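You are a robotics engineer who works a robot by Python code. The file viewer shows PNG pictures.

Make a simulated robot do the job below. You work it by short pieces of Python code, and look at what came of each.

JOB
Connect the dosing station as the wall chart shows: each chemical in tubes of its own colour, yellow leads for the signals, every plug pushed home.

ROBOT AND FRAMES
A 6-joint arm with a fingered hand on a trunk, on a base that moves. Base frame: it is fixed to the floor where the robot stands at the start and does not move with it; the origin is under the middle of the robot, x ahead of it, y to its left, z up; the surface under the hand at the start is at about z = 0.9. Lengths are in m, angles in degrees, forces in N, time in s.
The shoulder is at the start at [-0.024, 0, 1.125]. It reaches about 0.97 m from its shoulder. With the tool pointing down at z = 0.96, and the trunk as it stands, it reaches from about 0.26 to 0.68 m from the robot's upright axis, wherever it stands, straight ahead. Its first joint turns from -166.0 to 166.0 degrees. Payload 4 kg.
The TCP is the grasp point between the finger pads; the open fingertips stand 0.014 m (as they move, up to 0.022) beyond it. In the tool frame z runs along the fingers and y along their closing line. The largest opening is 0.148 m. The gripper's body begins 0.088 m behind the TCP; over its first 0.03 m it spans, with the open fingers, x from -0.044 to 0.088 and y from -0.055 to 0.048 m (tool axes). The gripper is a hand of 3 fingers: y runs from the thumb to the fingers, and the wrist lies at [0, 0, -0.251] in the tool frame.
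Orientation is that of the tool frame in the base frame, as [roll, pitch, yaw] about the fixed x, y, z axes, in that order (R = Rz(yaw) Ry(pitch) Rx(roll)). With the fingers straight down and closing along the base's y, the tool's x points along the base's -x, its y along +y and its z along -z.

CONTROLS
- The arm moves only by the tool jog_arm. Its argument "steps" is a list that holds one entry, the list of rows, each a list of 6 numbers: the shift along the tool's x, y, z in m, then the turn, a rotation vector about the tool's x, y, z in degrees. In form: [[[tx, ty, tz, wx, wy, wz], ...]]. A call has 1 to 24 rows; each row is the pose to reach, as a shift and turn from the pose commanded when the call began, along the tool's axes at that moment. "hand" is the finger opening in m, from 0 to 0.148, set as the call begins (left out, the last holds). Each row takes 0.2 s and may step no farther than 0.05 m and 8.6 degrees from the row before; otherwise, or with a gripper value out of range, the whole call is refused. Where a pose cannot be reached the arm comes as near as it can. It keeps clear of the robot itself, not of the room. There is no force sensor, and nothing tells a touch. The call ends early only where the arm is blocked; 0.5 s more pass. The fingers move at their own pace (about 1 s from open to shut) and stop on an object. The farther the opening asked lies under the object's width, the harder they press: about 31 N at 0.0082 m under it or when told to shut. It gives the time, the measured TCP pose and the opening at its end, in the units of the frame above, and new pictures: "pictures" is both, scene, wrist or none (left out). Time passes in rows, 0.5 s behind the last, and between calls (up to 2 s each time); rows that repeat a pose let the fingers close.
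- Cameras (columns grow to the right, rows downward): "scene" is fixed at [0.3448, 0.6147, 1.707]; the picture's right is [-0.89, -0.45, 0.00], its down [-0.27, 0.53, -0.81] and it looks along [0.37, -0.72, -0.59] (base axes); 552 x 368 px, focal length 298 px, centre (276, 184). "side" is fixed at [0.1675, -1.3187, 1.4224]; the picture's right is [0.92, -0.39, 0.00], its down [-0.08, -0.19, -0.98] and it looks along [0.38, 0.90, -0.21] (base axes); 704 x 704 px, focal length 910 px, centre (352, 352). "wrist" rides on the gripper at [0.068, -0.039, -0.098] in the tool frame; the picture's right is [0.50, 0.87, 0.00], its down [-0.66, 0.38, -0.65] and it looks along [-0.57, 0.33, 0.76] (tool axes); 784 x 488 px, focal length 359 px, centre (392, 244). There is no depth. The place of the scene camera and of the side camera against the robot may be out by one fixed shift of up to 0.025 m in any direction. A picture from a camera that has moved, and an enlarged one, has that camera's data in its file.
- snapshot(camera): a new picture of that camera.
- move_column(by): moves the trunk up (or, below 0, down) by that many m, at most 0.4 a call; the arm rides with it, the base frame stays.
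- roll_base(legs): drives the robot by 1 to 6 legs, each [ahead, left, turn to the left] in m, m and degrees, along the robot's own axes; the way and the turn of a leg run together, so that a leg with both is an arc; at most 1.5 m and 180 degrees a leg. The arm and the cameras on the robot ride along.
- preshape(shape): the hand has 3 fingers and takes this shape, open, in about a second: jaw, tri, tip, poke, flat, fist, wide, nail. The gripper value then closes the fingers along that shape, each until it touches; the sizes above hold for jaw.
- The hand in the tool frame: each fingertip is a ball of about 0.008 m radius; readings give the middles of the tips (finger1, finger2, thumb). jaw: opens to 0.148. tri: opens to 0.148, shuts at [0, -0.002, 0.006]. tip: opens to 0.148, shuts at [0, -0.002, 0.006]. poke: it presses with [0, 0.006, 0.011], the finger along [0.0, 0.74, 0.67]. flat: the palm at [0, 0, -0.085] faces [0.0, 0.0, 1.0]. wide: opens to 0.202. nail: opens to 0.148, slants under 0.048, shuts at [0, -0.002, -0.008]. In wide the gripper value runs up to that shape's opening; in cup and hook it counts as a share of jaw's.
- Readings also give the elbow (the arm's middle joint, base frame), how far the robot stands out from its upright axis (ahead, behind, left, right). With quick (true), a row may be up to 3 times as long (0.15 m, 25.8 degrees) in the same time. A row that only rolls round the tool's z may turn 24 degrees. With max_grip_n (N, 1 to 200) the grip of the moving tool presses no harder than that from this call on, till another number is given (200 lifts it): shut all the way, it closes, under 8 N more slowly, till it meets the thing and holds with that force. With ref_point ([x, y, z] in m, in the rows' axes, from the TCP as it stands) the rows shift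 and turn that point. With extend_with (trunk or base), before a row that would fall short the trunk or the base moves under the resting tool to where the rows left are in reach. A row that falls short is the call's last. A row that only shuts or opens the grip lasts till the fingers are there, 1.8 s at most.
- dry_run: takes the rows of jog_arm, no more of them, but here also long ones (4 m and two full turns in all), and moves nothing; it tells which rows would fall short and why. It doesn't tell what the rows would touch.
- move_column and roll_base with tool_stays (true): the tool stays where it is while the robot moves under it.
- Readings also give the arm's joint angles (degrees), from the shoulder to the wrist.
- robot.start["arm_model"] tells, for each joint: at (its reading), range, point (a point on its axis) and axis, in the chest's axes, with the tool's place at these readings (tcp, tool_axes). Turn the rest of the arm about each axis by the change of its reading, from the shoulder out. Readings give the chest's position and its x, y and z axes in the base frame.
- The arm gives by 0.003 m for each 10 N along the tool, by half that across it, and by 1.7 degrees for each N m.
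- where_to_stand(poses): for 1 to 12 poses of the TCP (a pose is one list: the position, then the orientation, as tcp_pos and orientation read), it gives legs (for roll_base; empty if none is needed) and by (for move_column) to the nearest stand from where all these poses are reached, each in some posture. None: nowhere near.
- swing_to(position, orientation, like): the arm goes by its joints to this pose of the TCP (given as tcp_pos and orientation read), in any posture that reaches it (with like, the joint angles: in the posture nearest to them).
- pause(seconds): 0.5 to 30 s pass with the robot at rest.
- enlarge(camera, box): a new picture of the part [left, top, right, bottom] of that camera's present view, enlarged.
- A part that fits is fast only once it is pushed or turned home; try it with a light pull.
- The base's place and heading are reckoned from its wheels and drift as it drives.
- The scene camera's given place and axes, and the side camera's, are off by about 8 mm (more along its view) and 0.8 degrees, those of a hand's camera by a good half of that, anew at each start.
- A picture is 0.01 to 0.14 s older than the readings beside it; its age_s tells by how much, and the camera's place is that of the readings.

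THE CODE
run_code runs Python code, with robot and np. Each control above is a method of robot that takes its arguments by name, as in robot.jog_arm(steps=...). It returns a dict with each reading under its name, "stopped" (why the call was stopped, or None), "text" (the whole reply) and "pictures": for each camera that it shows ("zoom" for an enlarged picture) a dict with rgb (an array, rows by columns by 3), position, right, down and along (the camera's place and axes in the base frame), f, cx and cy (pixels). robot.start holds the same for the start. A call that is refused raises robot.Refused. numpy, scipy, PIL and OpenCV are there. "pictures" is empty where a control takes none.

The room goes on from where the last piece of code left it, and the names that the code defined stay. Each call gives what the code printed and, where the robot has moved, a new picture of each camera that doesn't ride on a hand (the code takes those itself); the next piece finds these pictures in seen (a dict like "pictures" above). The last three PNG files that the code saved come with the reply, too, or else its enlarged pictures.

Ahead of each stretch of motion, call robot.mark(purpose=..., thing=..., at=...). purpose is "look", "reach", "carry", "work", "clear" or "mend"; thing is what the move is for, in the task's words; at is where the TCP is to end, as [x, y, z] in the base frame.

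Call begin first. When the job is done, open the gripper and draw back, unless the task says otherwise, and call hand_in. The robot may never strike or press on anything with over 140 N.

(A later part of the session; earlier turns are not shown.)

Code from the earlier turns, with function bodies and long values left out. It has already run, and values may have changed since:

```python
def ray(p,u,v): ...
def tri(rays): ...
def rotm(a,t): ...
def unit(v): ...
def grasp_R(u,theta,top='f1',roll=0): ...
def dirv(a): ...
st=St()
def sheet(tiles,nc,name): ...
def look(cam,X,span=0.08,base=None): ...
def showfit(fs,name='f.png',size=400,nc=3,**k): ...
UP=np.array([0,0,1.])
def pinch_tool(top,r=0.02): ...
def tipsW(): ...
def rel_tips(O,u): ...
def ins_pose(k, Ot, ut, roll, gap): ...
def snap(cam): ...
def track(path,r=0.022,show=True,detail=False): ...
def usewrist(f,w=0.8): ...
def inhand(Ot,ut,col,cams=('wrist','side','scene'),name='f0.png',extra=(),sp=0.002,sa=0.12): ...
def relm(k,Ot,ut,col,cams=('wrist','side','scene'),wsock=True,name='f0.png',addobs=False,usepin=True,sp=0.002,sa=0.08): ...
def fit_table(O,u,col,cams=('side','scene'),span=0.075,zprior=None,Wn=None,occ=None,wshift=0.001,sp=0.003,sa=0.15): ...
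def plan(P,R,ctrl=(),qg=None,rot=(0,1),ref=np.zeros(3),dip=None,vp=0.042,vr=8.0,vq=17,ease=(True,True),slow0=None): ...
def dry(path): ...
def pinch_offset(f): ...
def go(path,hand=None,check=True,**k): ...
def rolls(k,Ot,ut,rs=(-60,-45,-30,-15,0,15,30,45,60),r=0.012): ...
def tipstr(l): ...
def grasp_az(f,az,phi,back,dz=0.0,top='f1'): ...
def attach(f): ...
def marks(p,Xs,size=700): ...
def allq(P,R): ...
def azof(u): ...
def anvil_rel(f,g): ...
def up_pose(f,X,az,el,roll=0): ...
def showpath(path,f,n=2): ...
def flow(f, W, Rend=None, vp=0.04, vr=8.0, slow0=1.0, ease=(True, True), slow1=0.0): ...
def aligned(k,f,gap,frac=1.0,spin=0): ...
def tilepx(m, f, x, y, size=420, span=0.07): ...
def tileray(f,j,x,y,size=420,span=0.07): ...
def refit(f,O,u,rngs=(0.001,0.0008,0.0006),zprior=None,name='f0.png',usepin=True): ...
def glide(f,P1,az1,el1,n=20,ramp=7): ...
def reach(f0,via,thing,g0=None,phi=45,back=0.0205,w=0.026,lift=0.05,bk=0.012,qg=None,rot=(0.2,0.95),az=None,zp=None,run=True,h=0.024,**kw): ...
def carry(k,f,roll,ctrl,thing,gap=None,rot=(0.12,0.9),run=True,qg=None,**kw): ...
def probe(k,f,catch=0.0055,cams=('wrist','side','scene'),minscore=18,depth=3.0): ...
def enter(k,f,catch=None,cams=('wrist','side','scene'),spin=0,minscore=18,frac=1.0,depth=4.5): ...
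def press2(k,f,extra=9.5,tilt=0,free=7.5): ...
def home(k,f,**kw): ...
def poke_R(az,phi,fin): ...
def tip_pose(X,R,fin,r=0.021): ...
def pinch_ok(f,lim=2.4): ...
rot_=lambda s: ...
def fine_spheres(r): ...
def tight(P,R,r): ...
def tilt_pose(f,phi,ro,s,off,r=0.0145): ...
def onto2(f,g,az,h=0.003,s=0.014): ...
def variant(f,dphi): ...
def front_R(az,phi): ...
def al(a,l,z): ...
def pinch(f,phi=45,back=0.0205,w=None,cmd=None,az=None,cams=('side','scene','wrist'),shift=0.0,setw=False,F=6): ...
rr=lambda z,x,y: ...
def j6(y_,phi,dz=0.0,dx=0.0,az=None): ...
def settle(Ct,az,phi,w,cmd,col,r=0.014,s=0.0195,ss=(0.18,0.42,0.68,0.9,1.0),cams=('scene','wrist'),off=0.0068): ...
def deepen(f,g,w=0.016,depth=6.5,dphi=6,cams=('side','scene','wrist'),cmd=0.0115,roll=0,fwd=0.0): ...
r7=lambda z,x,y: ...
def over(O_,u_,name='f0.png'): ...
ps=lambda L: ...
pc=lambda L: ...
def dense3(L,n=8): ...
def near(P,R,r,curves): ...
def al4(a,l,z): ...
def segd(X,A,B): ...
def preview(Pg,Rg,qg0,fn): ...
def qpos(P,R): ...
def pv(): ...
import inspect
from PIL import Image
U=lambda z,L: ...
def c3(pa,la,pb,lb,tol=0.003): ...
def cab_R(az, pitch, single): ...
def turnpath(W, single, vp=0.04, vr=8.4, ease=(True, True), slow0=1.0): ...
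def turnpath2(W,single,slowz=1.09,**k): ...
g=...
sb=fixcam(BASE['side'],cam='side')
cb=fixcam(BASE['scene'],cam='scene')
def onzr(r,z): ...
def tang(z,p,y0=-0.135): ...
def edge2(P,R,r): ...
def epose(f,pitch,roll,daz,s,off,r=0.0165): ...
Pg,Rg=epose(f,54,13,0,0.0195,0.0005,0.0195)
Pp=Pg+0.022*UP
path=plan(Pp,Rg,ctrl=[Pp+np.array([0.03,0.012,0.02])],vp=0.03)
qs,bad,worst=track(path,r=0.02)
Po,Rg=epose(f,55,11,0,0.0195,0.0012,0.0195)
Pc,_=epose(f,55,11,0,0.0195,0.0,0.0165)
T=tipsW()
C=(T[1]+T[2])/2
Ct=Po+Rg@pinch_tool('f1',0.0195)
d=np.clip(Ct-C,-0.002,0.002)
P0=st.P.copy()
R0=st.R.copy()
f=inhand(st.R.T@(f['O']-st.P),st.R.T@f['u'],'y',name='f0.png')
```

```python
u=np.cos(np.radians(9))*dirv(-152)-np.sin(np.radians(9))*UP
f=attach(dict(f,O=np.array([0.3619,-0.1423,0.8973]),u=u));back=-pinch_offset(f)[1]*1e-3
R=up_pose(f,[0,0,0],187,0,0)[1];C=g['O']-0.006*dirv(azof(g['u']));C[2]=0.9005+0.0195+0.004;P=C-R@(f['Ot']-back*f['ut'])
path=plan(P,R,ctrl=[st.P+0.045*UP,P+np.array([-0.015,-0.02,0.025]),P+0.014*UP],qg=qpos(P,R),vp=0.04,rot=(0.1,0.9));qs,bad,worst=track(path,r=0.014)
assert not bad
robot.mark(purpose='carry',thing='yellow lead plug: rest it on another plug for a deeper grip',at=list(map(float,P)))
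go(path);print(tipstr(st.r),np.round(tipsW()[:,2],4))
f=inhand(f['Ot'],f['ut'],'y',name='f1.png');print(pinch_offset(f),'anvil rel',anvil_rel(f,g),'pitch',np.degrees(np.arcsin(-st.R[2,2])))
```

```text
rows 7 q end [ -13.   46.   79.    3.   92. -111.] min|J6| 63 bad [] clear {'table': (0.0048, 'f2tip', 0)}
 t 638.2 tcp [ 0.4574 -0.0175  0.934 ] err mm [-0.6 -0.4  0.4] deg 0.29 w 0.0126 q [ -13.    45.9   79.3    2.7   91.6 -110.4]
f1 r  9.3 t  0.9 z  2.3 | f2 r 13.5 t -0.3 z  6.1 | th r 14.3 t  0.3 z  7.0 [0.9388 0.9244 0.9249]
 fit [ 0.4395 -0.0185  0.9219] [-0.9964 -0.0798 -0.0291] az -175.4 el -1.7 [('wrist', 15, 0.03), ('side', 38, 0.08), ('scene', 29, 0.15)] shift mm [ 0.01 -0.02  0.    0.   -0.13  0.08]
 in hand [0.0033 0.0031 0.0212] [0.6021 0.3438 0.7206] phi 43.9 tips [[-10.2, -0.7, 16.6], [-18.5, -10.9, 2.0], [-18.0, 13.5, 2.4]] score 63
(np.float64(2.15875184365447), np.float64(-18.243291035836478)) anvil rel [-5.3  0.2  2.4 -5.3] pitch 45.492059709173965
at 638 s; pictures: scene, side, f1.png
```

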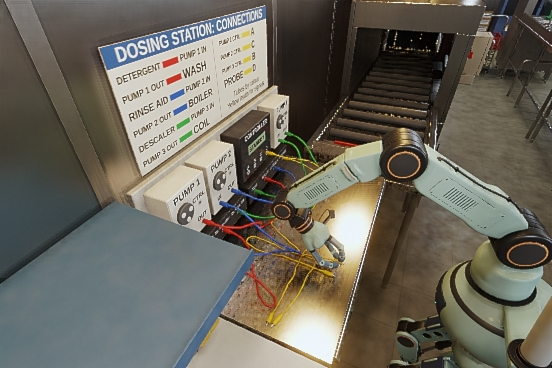

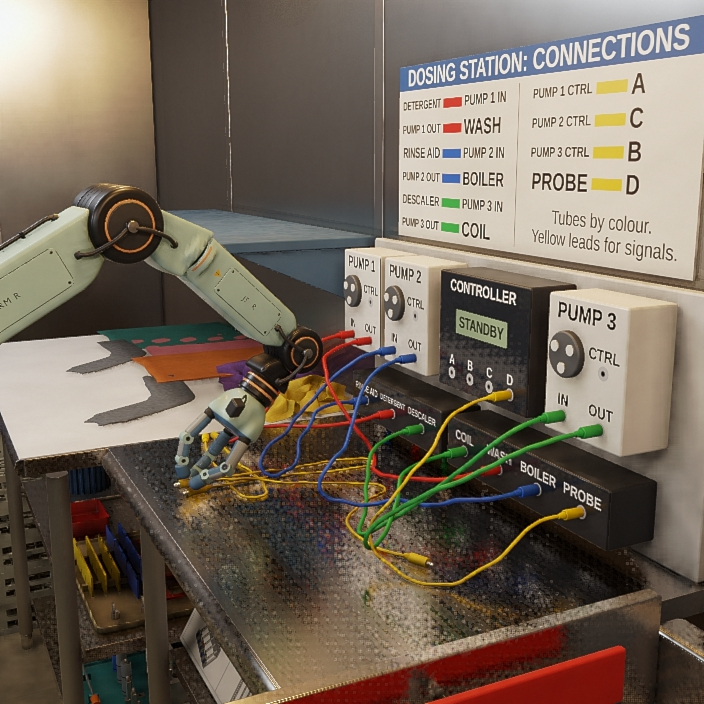

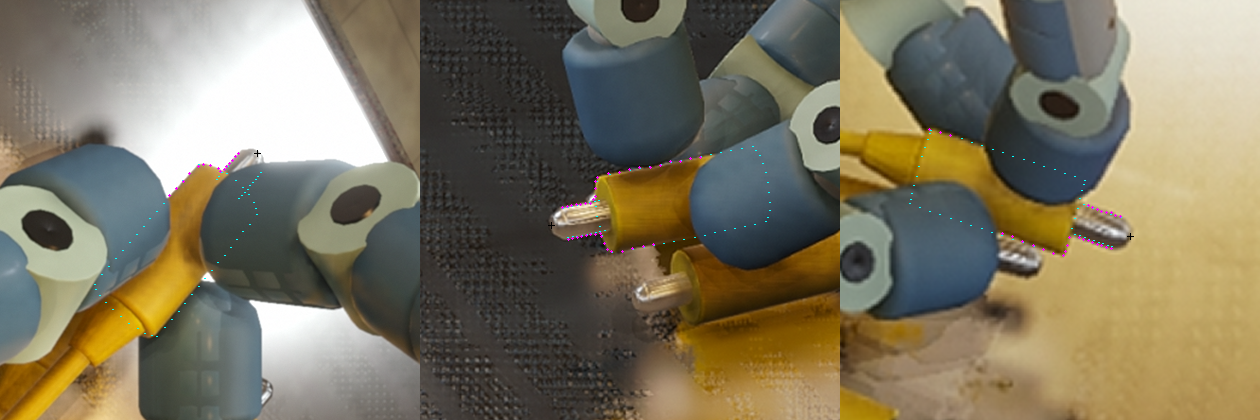

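```python
robot.mark(purpose='reach',thing='yellow lead plug (deeper grip)',at=list(map(float,st.P-0.012*UP)))
f=deepen(f,g,w=0.0155,depth=8.8,dphi=16.5,cmd=0.0095,fwd=-1.0)
```

```text
q end [ -12.2   59.9   62.4    4.1  111.  -111.1]
f1 r 13.9 t  0.6 z  5.5 | f2 r 16.0 t -1.6 z  6.2 | th r 14.8 t  0.6 z  6.5 0.0158 639.4
f1 r 13.0 t -0.5 z  4.9 | f2 r 12.0 t -1.2 z  5.0 | th r 11.7 t  0.1 z  3.4 0.0158 640.4 [0.9305 0.9141 0.9154]
 fit [ 0.439  -0.0208  0.917 ] [-0.968  -0.1873 -0.1667] az -169.0 el -9.6 [('side', 39, 0.1), ('scene', 34, 0.07), ('wrist', 18, 0.07)] shift mm [ 0.1  -0.08 -0.23  0.25  0.01 -0.06]
 in hand [0.0063 0.0019 0.0209] [0.3264 0.0832 0.9416] phi 19.7 tips [[-13.0, -0.7, 11.5], [-19.8, -10.3, -6.3], [-19.6, 10.9, -5.0]] score 68
(np.float64(-5.664228795158411), np.float64(-19.695575765190487)) anvil rel [-5.7  0.4  0.3  1. ]
at 640 s; pictures: scene, side, f1.png
```

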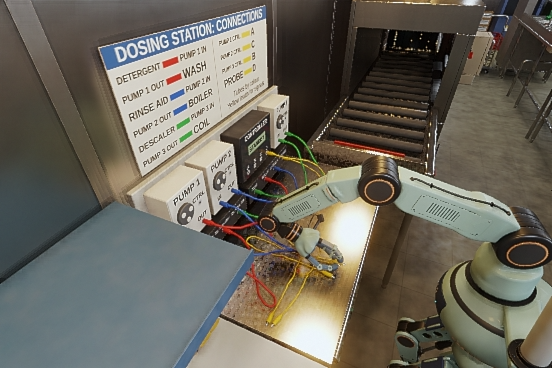

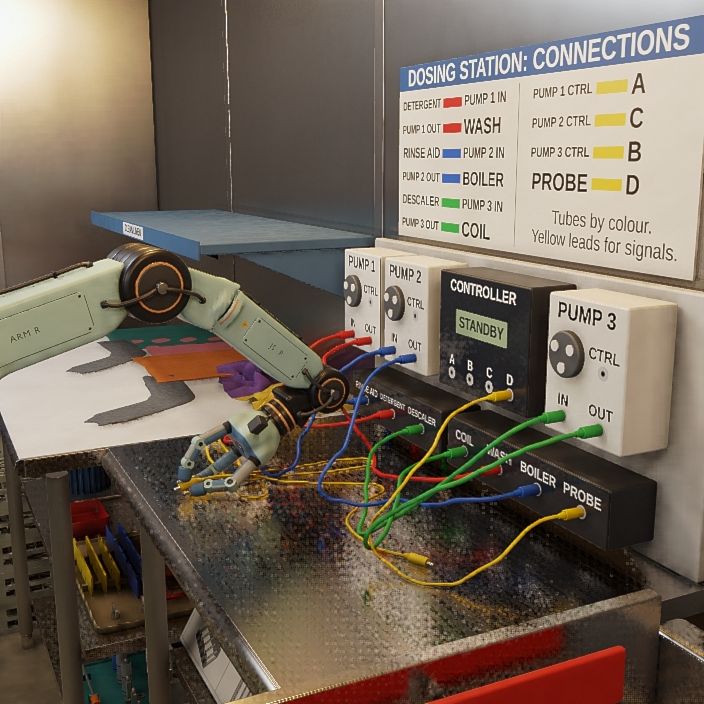

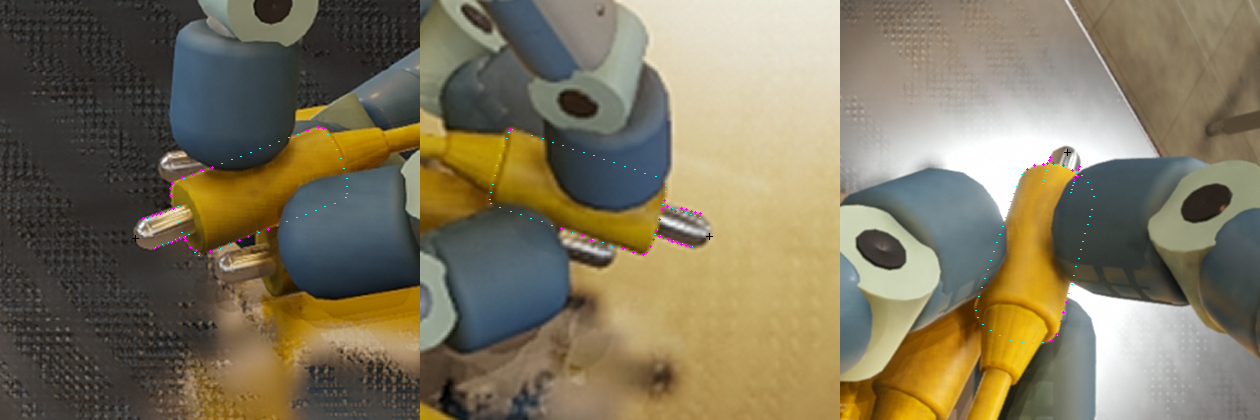

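```python
W=[(0.447,-0.012,0.975,190,-11),(0.43,0.005,1.08,165,-10),(0.425,0.015,1.20,130,5),(0.44,0.0,1.32,100,28),(0.465,-0.025,1.44,82,46),(0.485,-0.04,1.555,75,55)]
path=flow(f,W,slow0=1.0,vp=0.042,vr=8.4);qs,bad,worst=track(path,r=0.014);showpath(path,f);print(np.round(np.max(qs,0)),np.round(np.min(qs,0)))
print([np.round(P_-0.251*R_[:,2],2).tolist() for P_,R_ in path[::3]]);print(dry(path[:24]))
```

```text
rows 23 q end [ 17.  -3. 106. 125. 104. -30.] min|J6| 104 bad [(9, [2.0, 27.0, 89.0, 44.0, 115.0, -67.0], 0), (10, [5.0, 24.0, 92.0, 51.0, 115.0, -64.0], 0), (11, [7.0, 21.0, 96.0, 57.0, 115.0, -60.0], 0), (12, [10.0, 19.0, 99.0, 64.0, 116.0, -58.0], 0), (13, [12.0, 16.0, 103.0, 71.0, 116.0, -56.0], 0), (14, [14.0, 13.0, 107.0, 78.0, 116.0, -54.0], 0), (15, [16.0, 11.0, 110.0, 86.0, 116.0, -52.0], 0), (16, [17.0, 8.0, 113.0, 94.0, 116.0, -49.0], 0), (17, [18.0, 5.0, 114.0, 103.0, 115.0, -45.0], 0)] clear {'table': (0.0115, 'f2tip', 0), 'tubeP2I': (0.0208, 'wrist', 0), 'tubeP2O': (0.0156, 'wrist', 0)}
0 [ 0.4577 -0.0164  0.9307] [ -12.   58.   64.    4.  111. -111.] az -169 el -10 f1 up 0.87
2 [ 0.4444 -0.0103  0.9875] [ -13.   50.   70.    6.  111. -107.] az -171 el -11 f1 up 0.86
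4 [ 0.434  -0.0001  1.0487] [ -9.  42.  76.  16. 113. -95.] az 174 el -10 f1 up 0.86
6 [0.4276 0.0086 1.1043] [ -5.  34.  81.  26. 113. -82.] az 158 el -9 f1 up 0.86
8 [0.4247 0.0137 1.153 ] [ -0.  29.  86.  38. 115. -72.] az 144 el -3 f1 up 0.90
10 [0.4251 0.015  1.2019] [  5.  24.  92.  51. 115. -64.] az 129 el 5 f1 up 0.93
12 [0.4293 0.0113 1.2515] [ 10.  19.  99.  64. 116. -58.] az 116 el 14 f1 up 0.96
14 [0.4368 0.0034 1.3026] [ 14.  13. 107.  78. 116. -54.] az 104 el 25 f1 up 0.96
16 [ 0.4496 -0.01    1.3671] [ 17.   8. 113.  94. 116. -49.] az 92 el 36 f1 up 0.92
18 [ 0.4657 -0.0256  1.4437] [ 18.   2. 114. 111. 113. -41.] az 82 el 46 f1 up 0.86
20 [ 0.4791 -0.036   1.5191] [ 17.  -2. 110. 122. 107. -34.] az 76 el 53 f1 up 0.80
22 [ 0.485 -0.04   1.555] [ 17.  -3. 106. 125. 104. -30.] az 75 el 55 f1 up 0.79
[ 18.  58.   0. 114. 125. 116. -30.] [ -13.   -3.    0.   64.    4.  104. -111.]
[[0.68, 0.01, 1.05], [0.65, -0.01, 1.15], [0.63, -0.08, 1.22], [0.6, -0.15, 1.26], [0.54, -0.21, 1.27], [0.47, -0.25, 1.29], [0.43, -0.25, 1.33], [0.43, -0.24, 1.4]]
DRY would fall short: row 14, 15, 16, 17, 18, 19, 20 (row 14: joint 5 at its end (1 is at the shoulder); short by 0.019 m and 5.0 degrees; another posture of the arm reaches the last pose; with extend_with the robot looks for a place from which the rows are in reach)
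fingertips at the last pose, as now bent (base frame): [[0.489, -0.045, 1.568], [0.498, -0.035, 1.55], [0.477, -0.033, 1.554]]
False
at 640 s; pictures: scene, side
```

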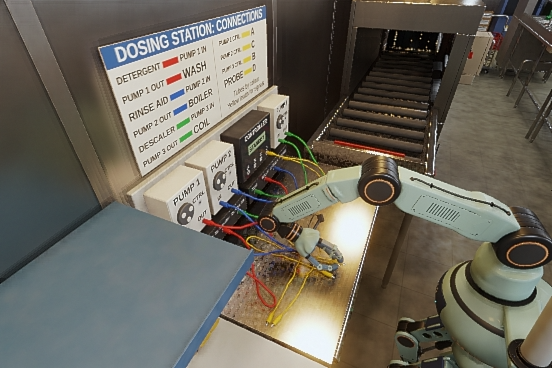

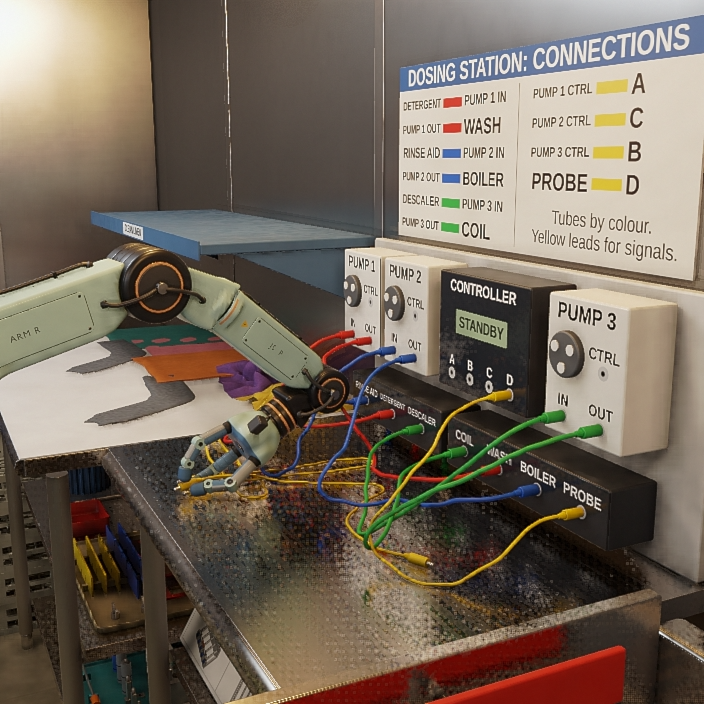

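```python
W=[(0.447,-0.012,0.975,190,-12),(0.43,0.005,1.08,160,-13),(0.425,0.015,1.20,120,0),(0.44,0.0,1.32,88,23),(0.465,-0.025,1.44,70,43),(0.485,-0.05,1.555,62,55)]
path=flow(f,W,slow0=1.0,vp=0.043,vr=8.45);qs,bad,worst=track(path,r=0.014);showpath(path,f,3);print(np.round(np.max(qs,0)),np.round(np.min(qs,0)))
print(dry(path[:24]));pathU=path;qtop=qs[-1]
k='B';rolls(k,f['Ot'],f['ut'],rs=(-30,-20,-10,0,15))
for ro in (-20,):
    P,R=ins_pose(k,f['Ot'],f['ut'],ro,0.0205);print(allq(P,R))
    W2=[(0.50,-0.055,1.525,58,55),(0.56,-0.075,1.48,50,53),(0.63,-0.10,1.39,38,46),(0.69,-0.13,1.28,25,32),(0.745,-0.16,1.16,10,10,-0.6*ro),tuple(P)+(2.9,0,-ro)]
    def fn_():
        p=flow(f,W2,Rend=R,slow0=1.2,vp=0.04);q_,b_,w_=track(p,r=0.014);showpath(p,f,2);return p
    st.target='B';preview(*pathU[-1],qtop,fn_);st.target=None
```

```text
rows 24 q end [ 18.  -9. 114. 128.  95. -37.] min|J6| 95 bad [] clear {'table': (0.0119, 'f2tip', 0), 'tubeP2I': (0.0212, 'wrist', 0), 'tubeP2O': (0.016, 'wrist', 0)}
0 [ 0.4576 -0.0164  0.9311] [ -12.   58.   64.    4.  110. -111.] az -169 el -10 f1 up 0.87
3 [ 0.4383 -0.005   1.0202] [ -11.   44.   75.   11.  110. -101.] az -179 el -13 f1 up 0.84
6 [0.4289 0.0066 1.0906] [ -5.  33.  84.  26. 108. -83.] az 157 el -13 f1 up 0.83
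9 [0.4246 0.0141 1.158 ] [  2.  24.  92.  42. 107. -68.] az 134 el -6 f1 up 0.87
12 [0.4269 0.0134 1.2287] [ 10.  14. 103.  60. 106. -58.] az 111 el 5 f1 up 0.93
15 [0.4367 0.0033 1.3021] [ 17.   6. 115.  80. 106. -54.] az 92 el 20 f1 up 0.96
18 [ 0.457  -0.0166  1.4014] [ 20.  -3. 121. 104. 105. -47.] az 74 el 37 f1 up 0.92
21 [ 0.4791 -0.0421  1.5185] [ 19.  -9. 117. 125.  98. -40.] az 64 el 52 f1 up 0.81
23 [ 0.485 -0.05   1.555] [ 18.  -9. 114. 128.  95. -37.] az 62 el 55 f1 up 0.79
[ 20.  58.   0. 121. 128. 110. -37.] [ -13.   -9.    0.   64.    4.   95. -111.]
True
now [ -12.2   59.8   62.6    4.1  110.9 -110.9]
-30 [ 11  36  92 137  35 -41] {'panel': (0.0028, 'f1tip')}
-20 [  9  35  92 142  31 -55] {'panel': (0.0028, 'f1tip')}
-10 [  8  34  93 150  28 -70] {'panel': (0.0028, 'f1tip')}
0 [  6  34  94 160  26 -88] {'panel': (0.0028, 'f1tip')}
15 [  4  34  94  -4 -27  63] {'panel': (0.0028, 'f1tip')}
[[10, 33, 97, 144, 33, -57], [10, 33, 97, -36, -33, 123]]
 rows 18 q end [ 10.  33.  97. 144.  33. -57.] min|J6| 33 bad [] clear {'panel': (0.0227, 'f1tip', 17)}
0 [ 0.4879 -0.051   1.5472] [ 18.  -9. 115. 129.  95. -38.] az 61 el 55 f1 up 0.79
2 [ 0.5192 -0.0614  1.5081] [ 17.  -5. 117. 131.  94. -47.] az 55 el 55 f1 up 0.79
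4 [ 0.5789 -0.0813  1.4623] [ 17.   2. 115. 132.  90. -55.] az 47 el 52 f1 up 0.81
6 [ 0.6237 -0.0974  1.4004] [ 16.   7. 115. 135.  85. -64.] az 39 el 47 f1 up 0.86
8 [ 0.6622 -0.1149  1.3347] [ 15.  12. 116. 137.  78. -72.] az 31 el 40 f1 up 0.90
10 [ 0.6959 -0.1335  1.2668] [ 14.  16. 116. 140.  68. -77.] az 23 el 30 f1 up 0.95
12 [ 0.7243 -0.1502  1.2009] [ 12.  18. 113. 142.  54. -73.] az 15 el 17 f1 up 0.92
14 [ 0.7604 -0.1657  1.1358] [ 11.  24. 107. 144.  42. -65.] az 8 el 7 f1 up 0.84
16 [ 0.7956 -0.1763  1.0902] [ 10.  31.  99. 144.  34. -58.] az 4 el 1 f1 up 0.77
17 [ 0.803  -0.1784  1.0813] [ 10.  33.  97. 144.  33. -57.] az 3 el 0 f1 up 0.76
at 640 s; pictures: scene, side
```

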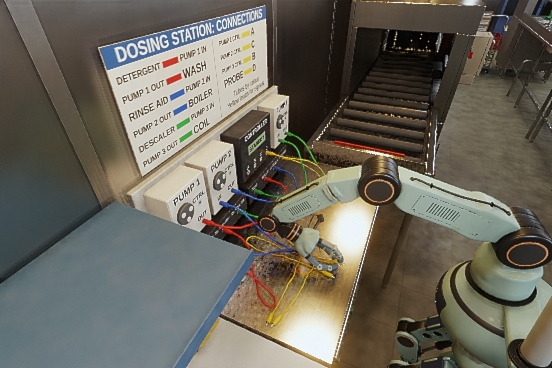

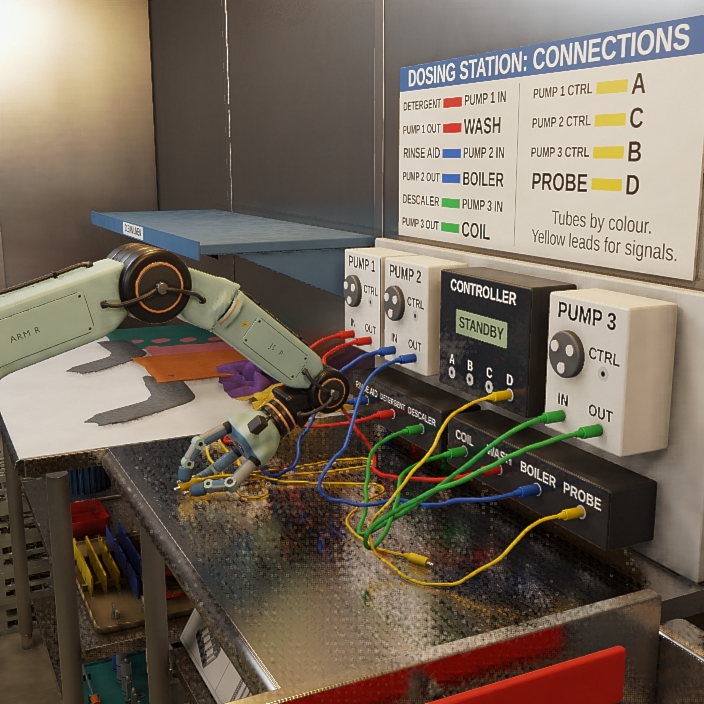

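```python
robot.mark(purpose='carry',thing='yellow lead to controller B (lift its tail clear of the tubes)',at=list(map(float,ins_pose('B',f['Ot'],f['ut'],-20,0)[0])))
go(pathU);print(tipstr(st.r))
sheet([marks(look('side',[0.52,-0.15,1.0],0.45),[]),marks(look('scene',[0.52,-0.15,0.98],0.5),[])],2,'a.png')
```

```text
t 645.7 tcp [ 0.4861 -0.0514  1.5538] err mm [ 1.1 -1.4 -1.2] deg 0.13 w 0.015 q [ 18.5  -9.1 113.5 128.6  95.6 -36.9]
f1 r 12.0 t -1.2 z  3.8 | f2 r 14.0 t -0.3 z  4.8 | th r 12.8 t  0.0 z  5.5
at 646 s; pictures: scene, side, a.png
```

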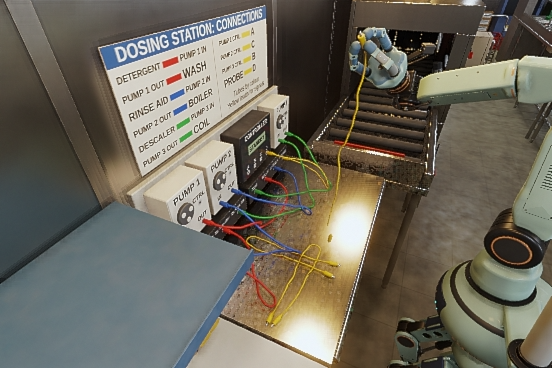

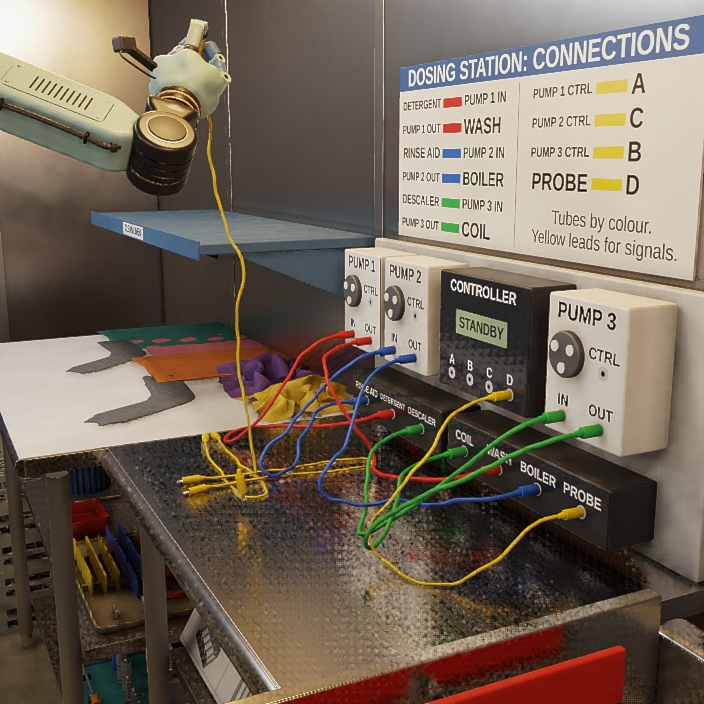

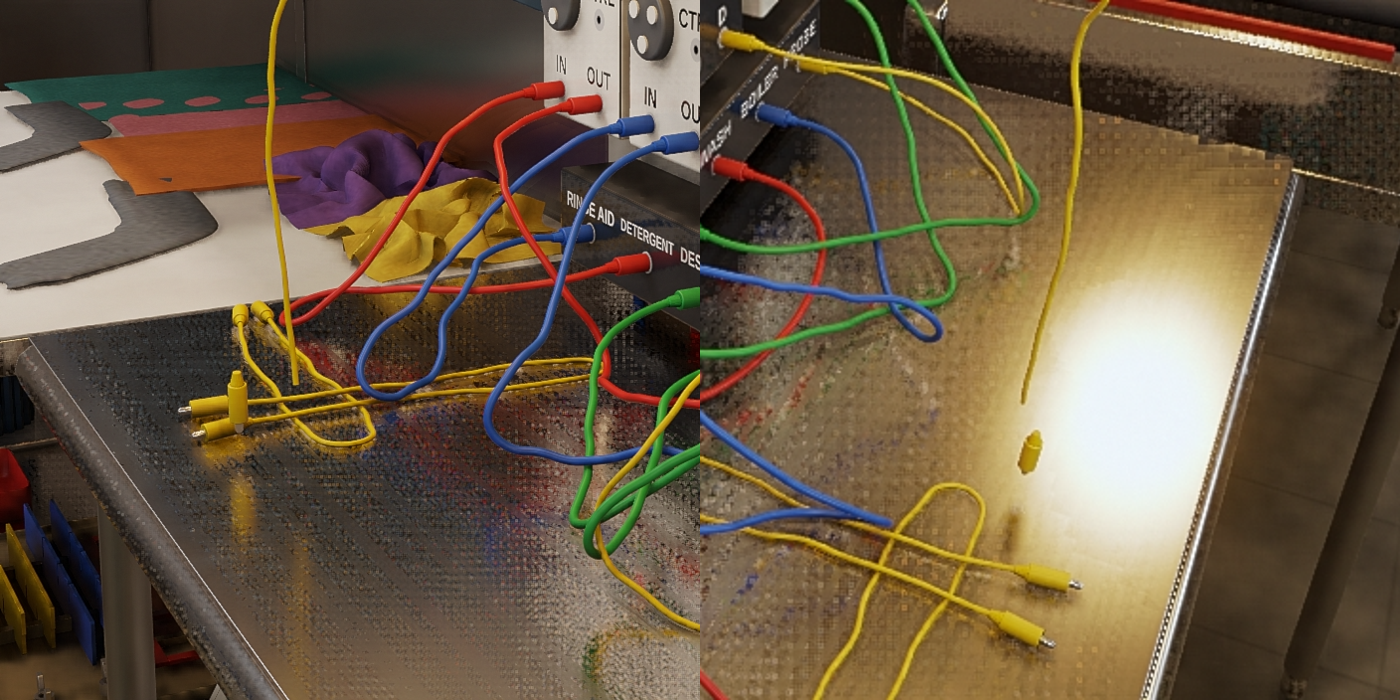

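```python
za=look('side',[0.48,-0.09,0.95],0.25);zb=look('scene',[0.48,-0.09,0.95],0.3)
sheet([marks(za,[[0.47,-0.09,0.93]]),marks(zb,[[0.47,-0.09,0.93]])],2,'a.png')
f=inhand(f['Ot'],f['ut'],'y',cams=('wrist','scene'),name='f1.png');print(pinch_offset(f))
```

```text
fit [ 0.4936 -0.0378  1.5696] [0.305  0.5488 0.7783] az 60.9 el 51.1 [('wrist', 24, 0.08), ('scene', 38, 0.08)] shift mm [-0.   -0.01 -0.04  0.02]
 in hand [0.0036 0.0011 0.0218] [0.259  0.0777 0.9627] phi 15.7 tips [[-15.2, -2.3, 12.6], [-20.0, -10.0, -8.7], [-17.7, 12.4, -2.1]] score 54
(np.float64(-5.519576141732194), np.float64(-18.859132142179973))
at 649 s; pictures: a.png, f1.png
```

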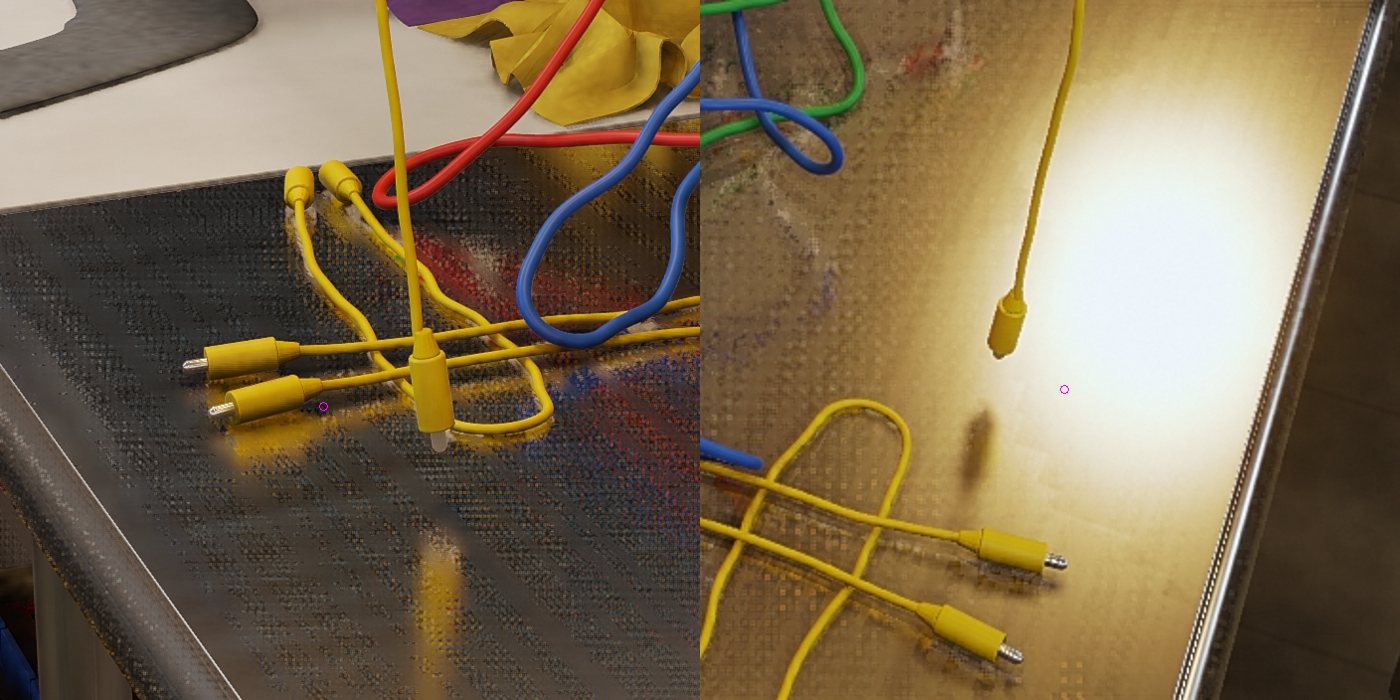

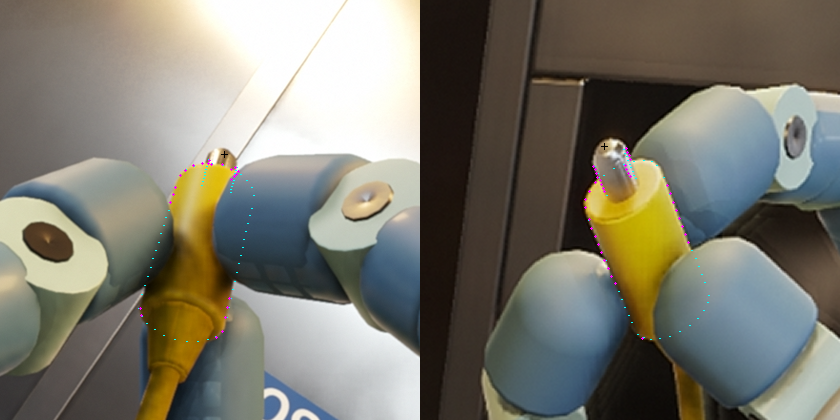

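```python
k='B';ro=-20;st.target=k
P,R=ins_pose(k,f['Ot'],f['ut'],ro,0.0215)
W2=[(0.482,-0.045,1.527,60,52),(0.55,-0.04,1.488,52,51),(0.655,-0.052,1.40,40,45),(0.728,-0.10,1.28,26,31),(0.765,-0.158,1.16,10,10,-0.6*ro),tuple(P)+(2.9,0,-ro)]
path=flow(f,W2,Rend=R,slow0=2.0,vp=0.038);qs,bad,worst=track(path,r=0.014);showpath(path,f,3);print(np.round(np.max(qs,0)))
assert not bad and len(path)<=24
go(path);print(tipstr(st.r))
f=relm(k,f['Ot'],f['ut'],'y',sp=0.003,sa=0.2);print(pinch_offset(f))
```

```text
rows 20 q end [  9.  33.  99. 151.  38. -66.] min|J6| 38 bad [] clear {'panel': (0.0246, 'f1tip', 19)}
0 [ 0.4843 -0.0501  1.5485] [ 18.  -9. 115. 129.  96. -38.] az 61 el 51 f1 up 0.78
3 [ 0.5194 -0.0405  1.501 ] [ 14.  -5. 118. 132.  94. -51.] az 55 el 52 f1 up 0.78
6 [ 0.6141 -0.0432  1.4441] [  9.   6. 112. 137.  86. -64.] az 45 el 48 f1 up 0.82
9 [ 0.6844 -0.0644  1.3608] [  9.  15. 109. 141.  79. -74.] az 35 el 41 f1 up 0.88
12 [ 0.732  -0.1054  1.2693] [ 10.  21. 109. 144.  69. -81.] az 25 el 29 f1 up 0.94
15 [ 0.7603 -0.1525  1.1736] [ 10.  24. 108. 148.  51. -75.] az 12 el 12 f1 up 0.92
18 [ 0.7967 -0.177   1.0922] [ 10.  32. 100. 151.  39. -67.] az 4 el 1 f1 up 0.82
19 [ 0.8018 -0.1791  1.0825] [  9.  33.  99. 151.  38. -66.] az 3 el -0 f1 up 0.80
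[ 18.  33.   0. 119. 151.  97. -38.]
 t 655.2 tcp [ 0.8005 -0.1775  1.0825] err mm [-1.3  1.6 -0. ] deg 0.24 w 0.0145 q [  9.4  32.9  99.6 151.2  38.6 -66.3]
f1 r 12.0 t -1.2 z  3.8 | f2 r 14.0 t  0.2 z  4.8 | th r 12.8 t  0.0 z  5.5
 sock B off mm [0.35 0.7 ]
 fit [ 0.8229 -0.175   1.0801] [ 0.9976  0.0636 -0.0275] az 3.6 el -1.6 [('wrist', 20, 0.07), ('side', 27, 0.07), ('scene', 32, 0.14)] shift mm [ 0.01  0.03  0.   -0.04 -0.04  0.1 ]
 front face rel mm [-22.31   2.32  -0.28] pin tip [-12.81   2.45  -0.54] yaw 0.8 pitch -1.6 phi 14.0 tips [[-16.0, -6.3, 11.3], [-20.2, -6.9, -11.6], [-18.1, 12.1, 1.3]] score 78
(np.float64(-5.725593220568244), np.float64(-19.1558614241656))
at 655 s; pictures: scene, side, f0.png
```

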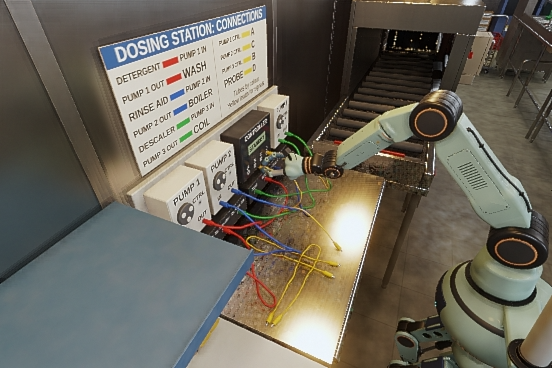

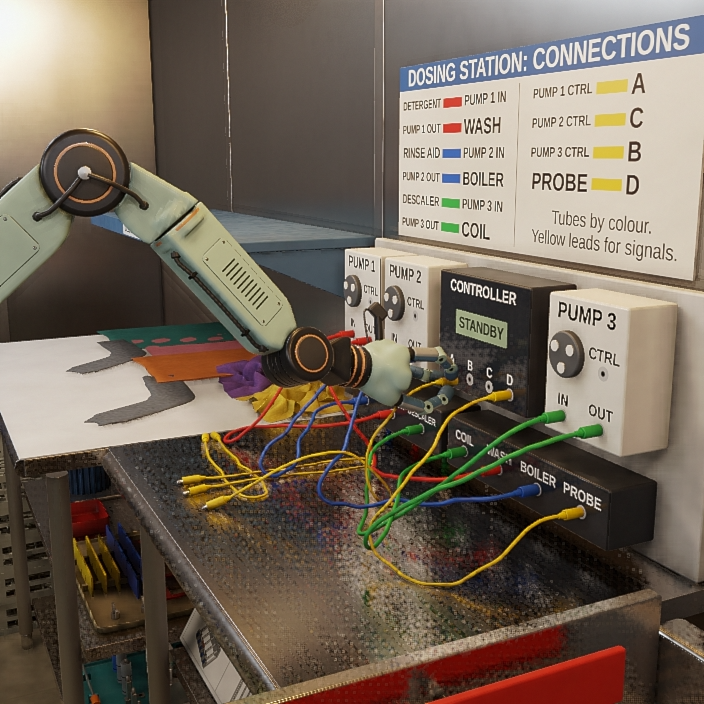

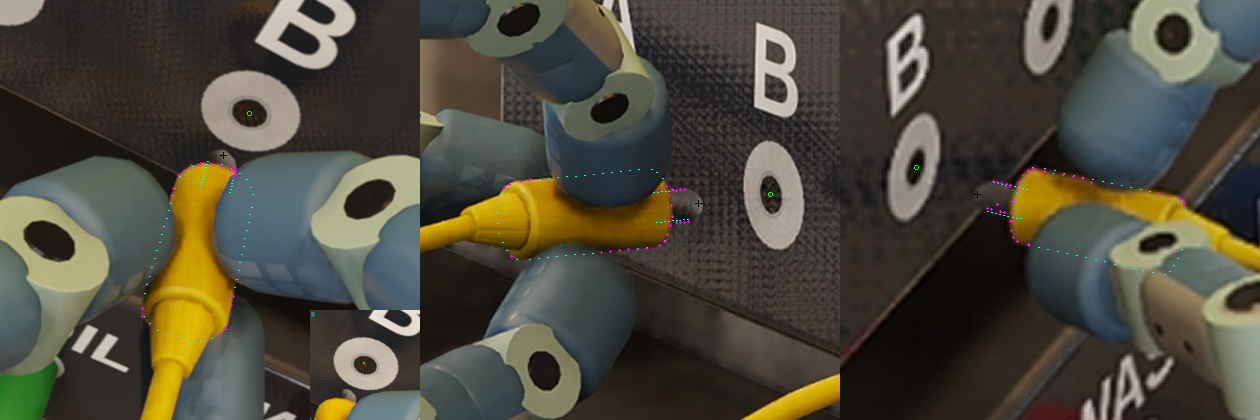

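```python
robot.mark(purpose='work',thing='yellow lead plug into controller B',at=list(map(float,aligned(k,f,0.0)[0])))
f=enter(k,f,depth=3.5);print(f['in'])
```

```text
t 655.9 tcp [ 0.8104 -0.1792  1.0824] err mm [ 0.2 -0.1  0.2] deg 0.29 w 0.0145 q [  9.   34.3  97.9 153.7  39.3 -67.9]
 sock B off mm [0.58 0.48]
 fit [ 0.833  -0.177   1.0801] [ 0.999   0.0447 -0.0084] az 2.6 el -0.5 [('wrist', 21, 0.16), ('side', 29, 0.08), ('scene', 32, 0.13)] shift mm [ 0.04 -0.12 -0.05  0.09  0.21  0.01]
 front face rel mm [-12.32  -0.17  -0.29] pin tip [-2.82 -0.22 -0.37] yaw -0.3 pitch -0.5 phi 13.7 tips [[-16.1, -6.4, 11.6], [-20.3, -7.0, -11.3], [-18.3, 12.0, 1.7]] score 76
f1 r 12.0 t -1.2 z  3.8 | f2 r 14.0 t  0.2 z  4.8 | th r 12.8 t  0.0 z  5.5 (np.float64(-5.44168576875572), np.float64(-19.276008656801864))
 t 657.1 tcp [ 0.8159 -0.178   1.083 ] err mm [-0.8  0.6  0.3] deg 0.12 w 0.0151 q [  8.8  35.   96.5 153.5  38.6 -67.6]
 fit [ 0.8377 -0.1765  1.0807] [ 0.9992  0.0282 -0.0289] az 1.6 el -1.7 [('wrist', 21, 0.06), ('side', 30, 0.09), ('scene', 30, 0.08)] shift mm [-0.07 -0.62 -0.02  0.05  0.01 -0.14]
 front face rel mm [-7.59  0.07  0.27] pin tip [ 1.9  -0.14 -0.  ] yaw -1.3 pitch -1.7 phi 13.0 tips [[-15.5, -5.9, 11.4], [-19.1, -6.6, -11.6], [-17.7, 12.4, 1.4]] score 75
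f1 r 12.0 t -1.2 z  3.8 | f2 r 14.0 t  0.2 z  4.8 | th r 12.8 t  0.0 z  5.5 (np.float64(-5.843209572123286), np.float64(-18.430151995124604))
True
at 657 s; pictures: scene, side, f0.png, f1.png
```

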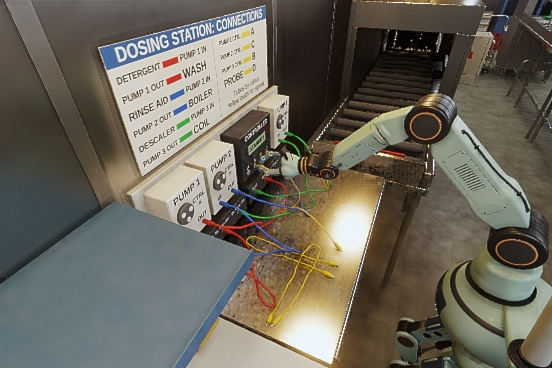

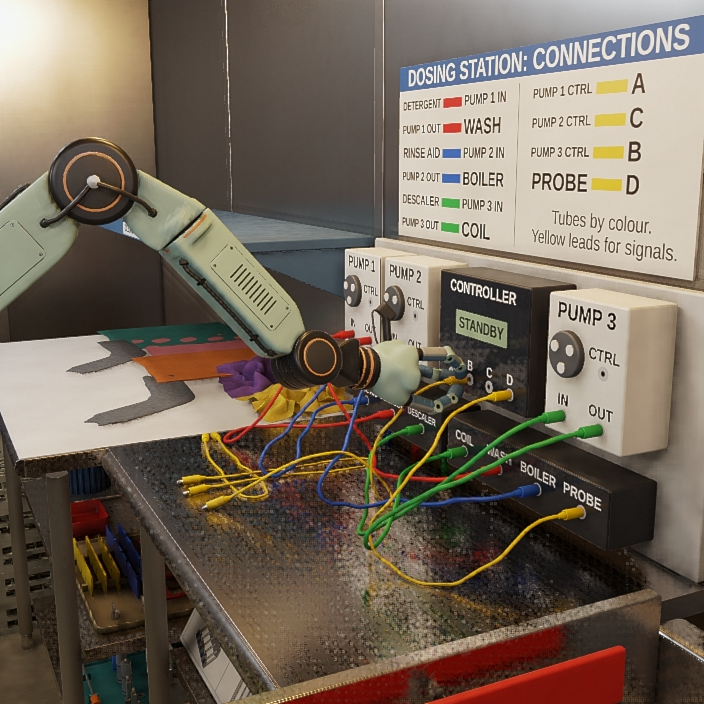

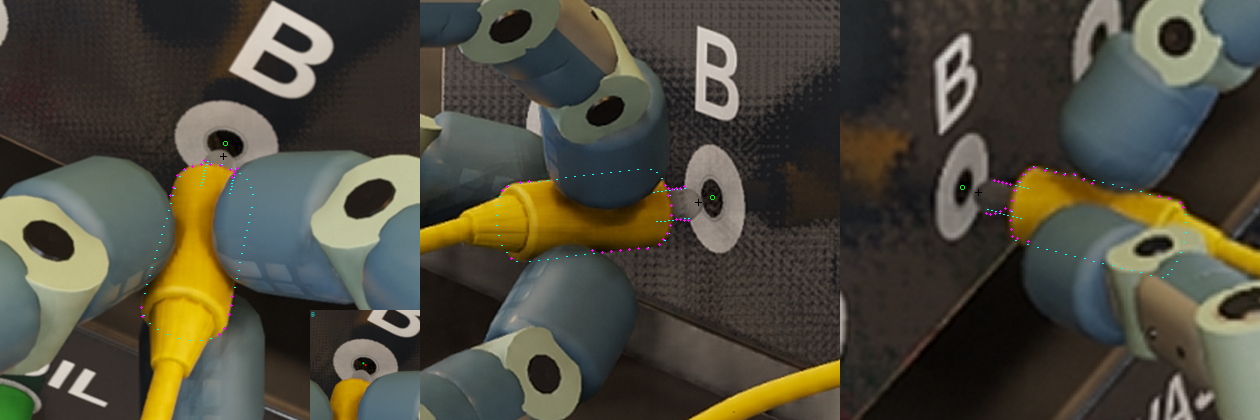

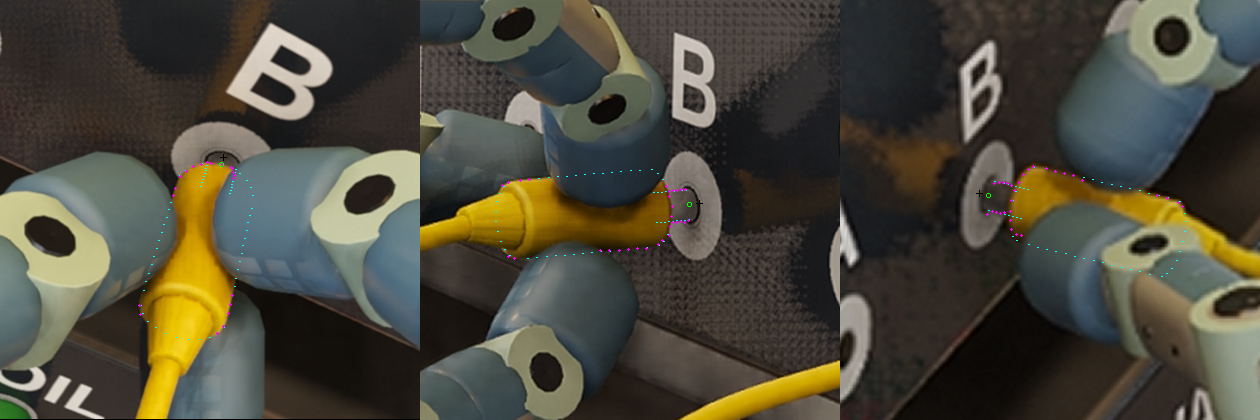

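```python
f=home(k,f,tilt=1.0)
```

```text
t 658.7 tcp [ 0.8259 -0.1771  1.0825] err mm [-7.   0.  -0.3] deg 0.24 w 0.0155 q [  8.4  36.7  94.  154.8  38.4 -68.5]
f1 r  9.9 t -0.3 z  1.8 | f2 r 12.5 t -1.6 z  3.7 | th r 10.6 t -0.3 z  2.5
 fit [ 0.8455 -0.1763  1.0804] [ 0.999   0.0447 -0.0034] az 2.6 el -0.2 [('wrist', 12, 0.03), ('side', 15, 0.02), ('scene', 16, 0.08)] shift mm [ 0.66 -0.73 -0.05  0.06 -0.08 -0.07]
 front face rel mm [ 0.21 -0.09  0.04] pin tip [ 9.71 -0.14  0.01] yaw -0.3 pitch -0.2 phi 12.9 tips [[-15.7, -4.9, 9.8], [-17.7, -6.8, -9.0], [-18.0, 10.8, 1.8]] score 48
 t 659.8 tcp [ 0.8231 -0.1782  1.0817] err mm [ 8.7 -0.5 -0.8] deg 0.16 w 0.0144 q [  8.5  36.2  95.2 155.2  39.2 -68.9]
f1 r 11.1 t -0.3 z  4.2 | f2 r 13.2 t -0.1 z  5.4 | th r 12.8 t -0.1 z  5.1
 fit [ 0.8454 -0.1765  1.0804] [0.999  0.0436 0.0024] az 2.5 el 0.1 [('wrist', 15, 0.03), ('side', 18, 0.04), ('scene', 18, 0.04)] shift mm [ 0.17 -1.33 -0.03  0.07  0.06 -0.13]
 front face rel mm [ 0.09 -0.3   0.01] pin tip [ 9.59 -0.37  0.03] yaw -0.4 pitch 0.1 phi 13.1 tips [[-15.8, -6.2, 9.6], [-19.1, -6.5, -11.4], [-18.3, 12.4, 0.9]] score 56
DONE B 15
at 660 s; pictures: scene, side, f0.png
```

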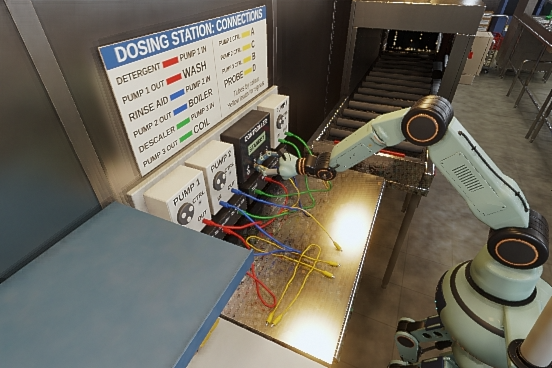

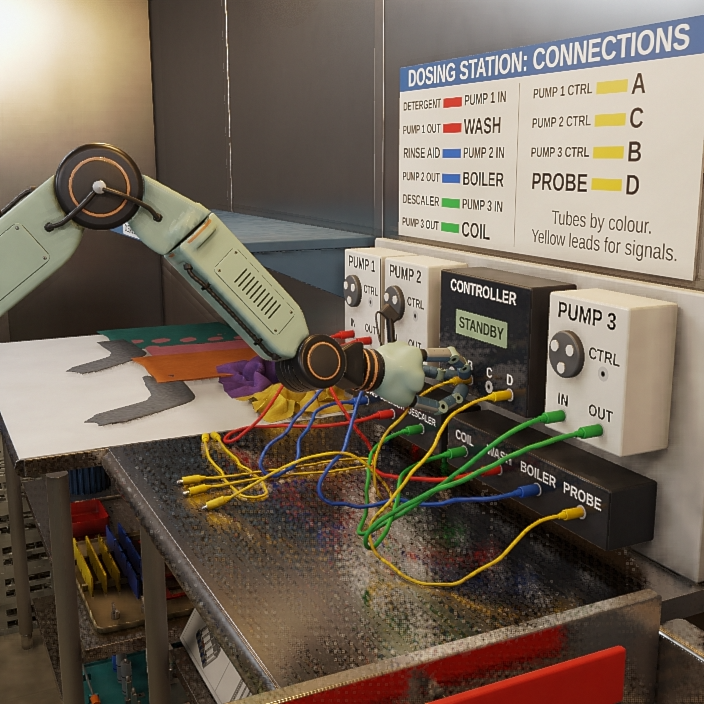

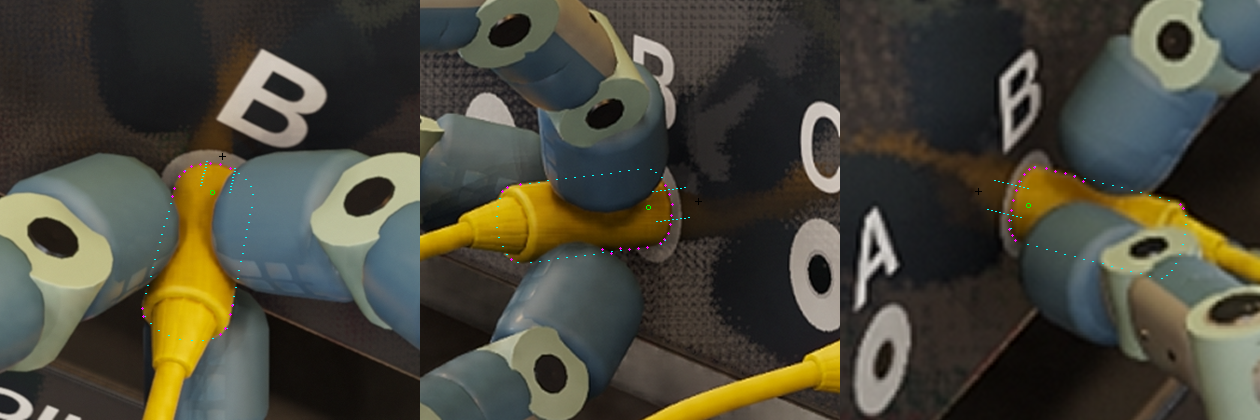

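```python
za=look('side',[0.56,-0.11,0.93],0.3);zb=look('scene',[0.56,-0.11,0.93],0.36)
X,e=tri([ray(sb,213,503),ray(cb,338,247)]);print(X,e)
sheet([marks(za,[X]),marks(zb,[X])],2,'a.png')
z1=look('side',X,0.09);z2=look('scene',X,0.11);sheet([marks(z1,[X]),marks(z2,[X])],2,'b.png')
```

```text
[ 0.4738 -0.0859  0.9114] [np.float64(0.001144334137929513), np.float64(0.001144334137929575)]
at 660 s; pictures: a.png, b.png
```

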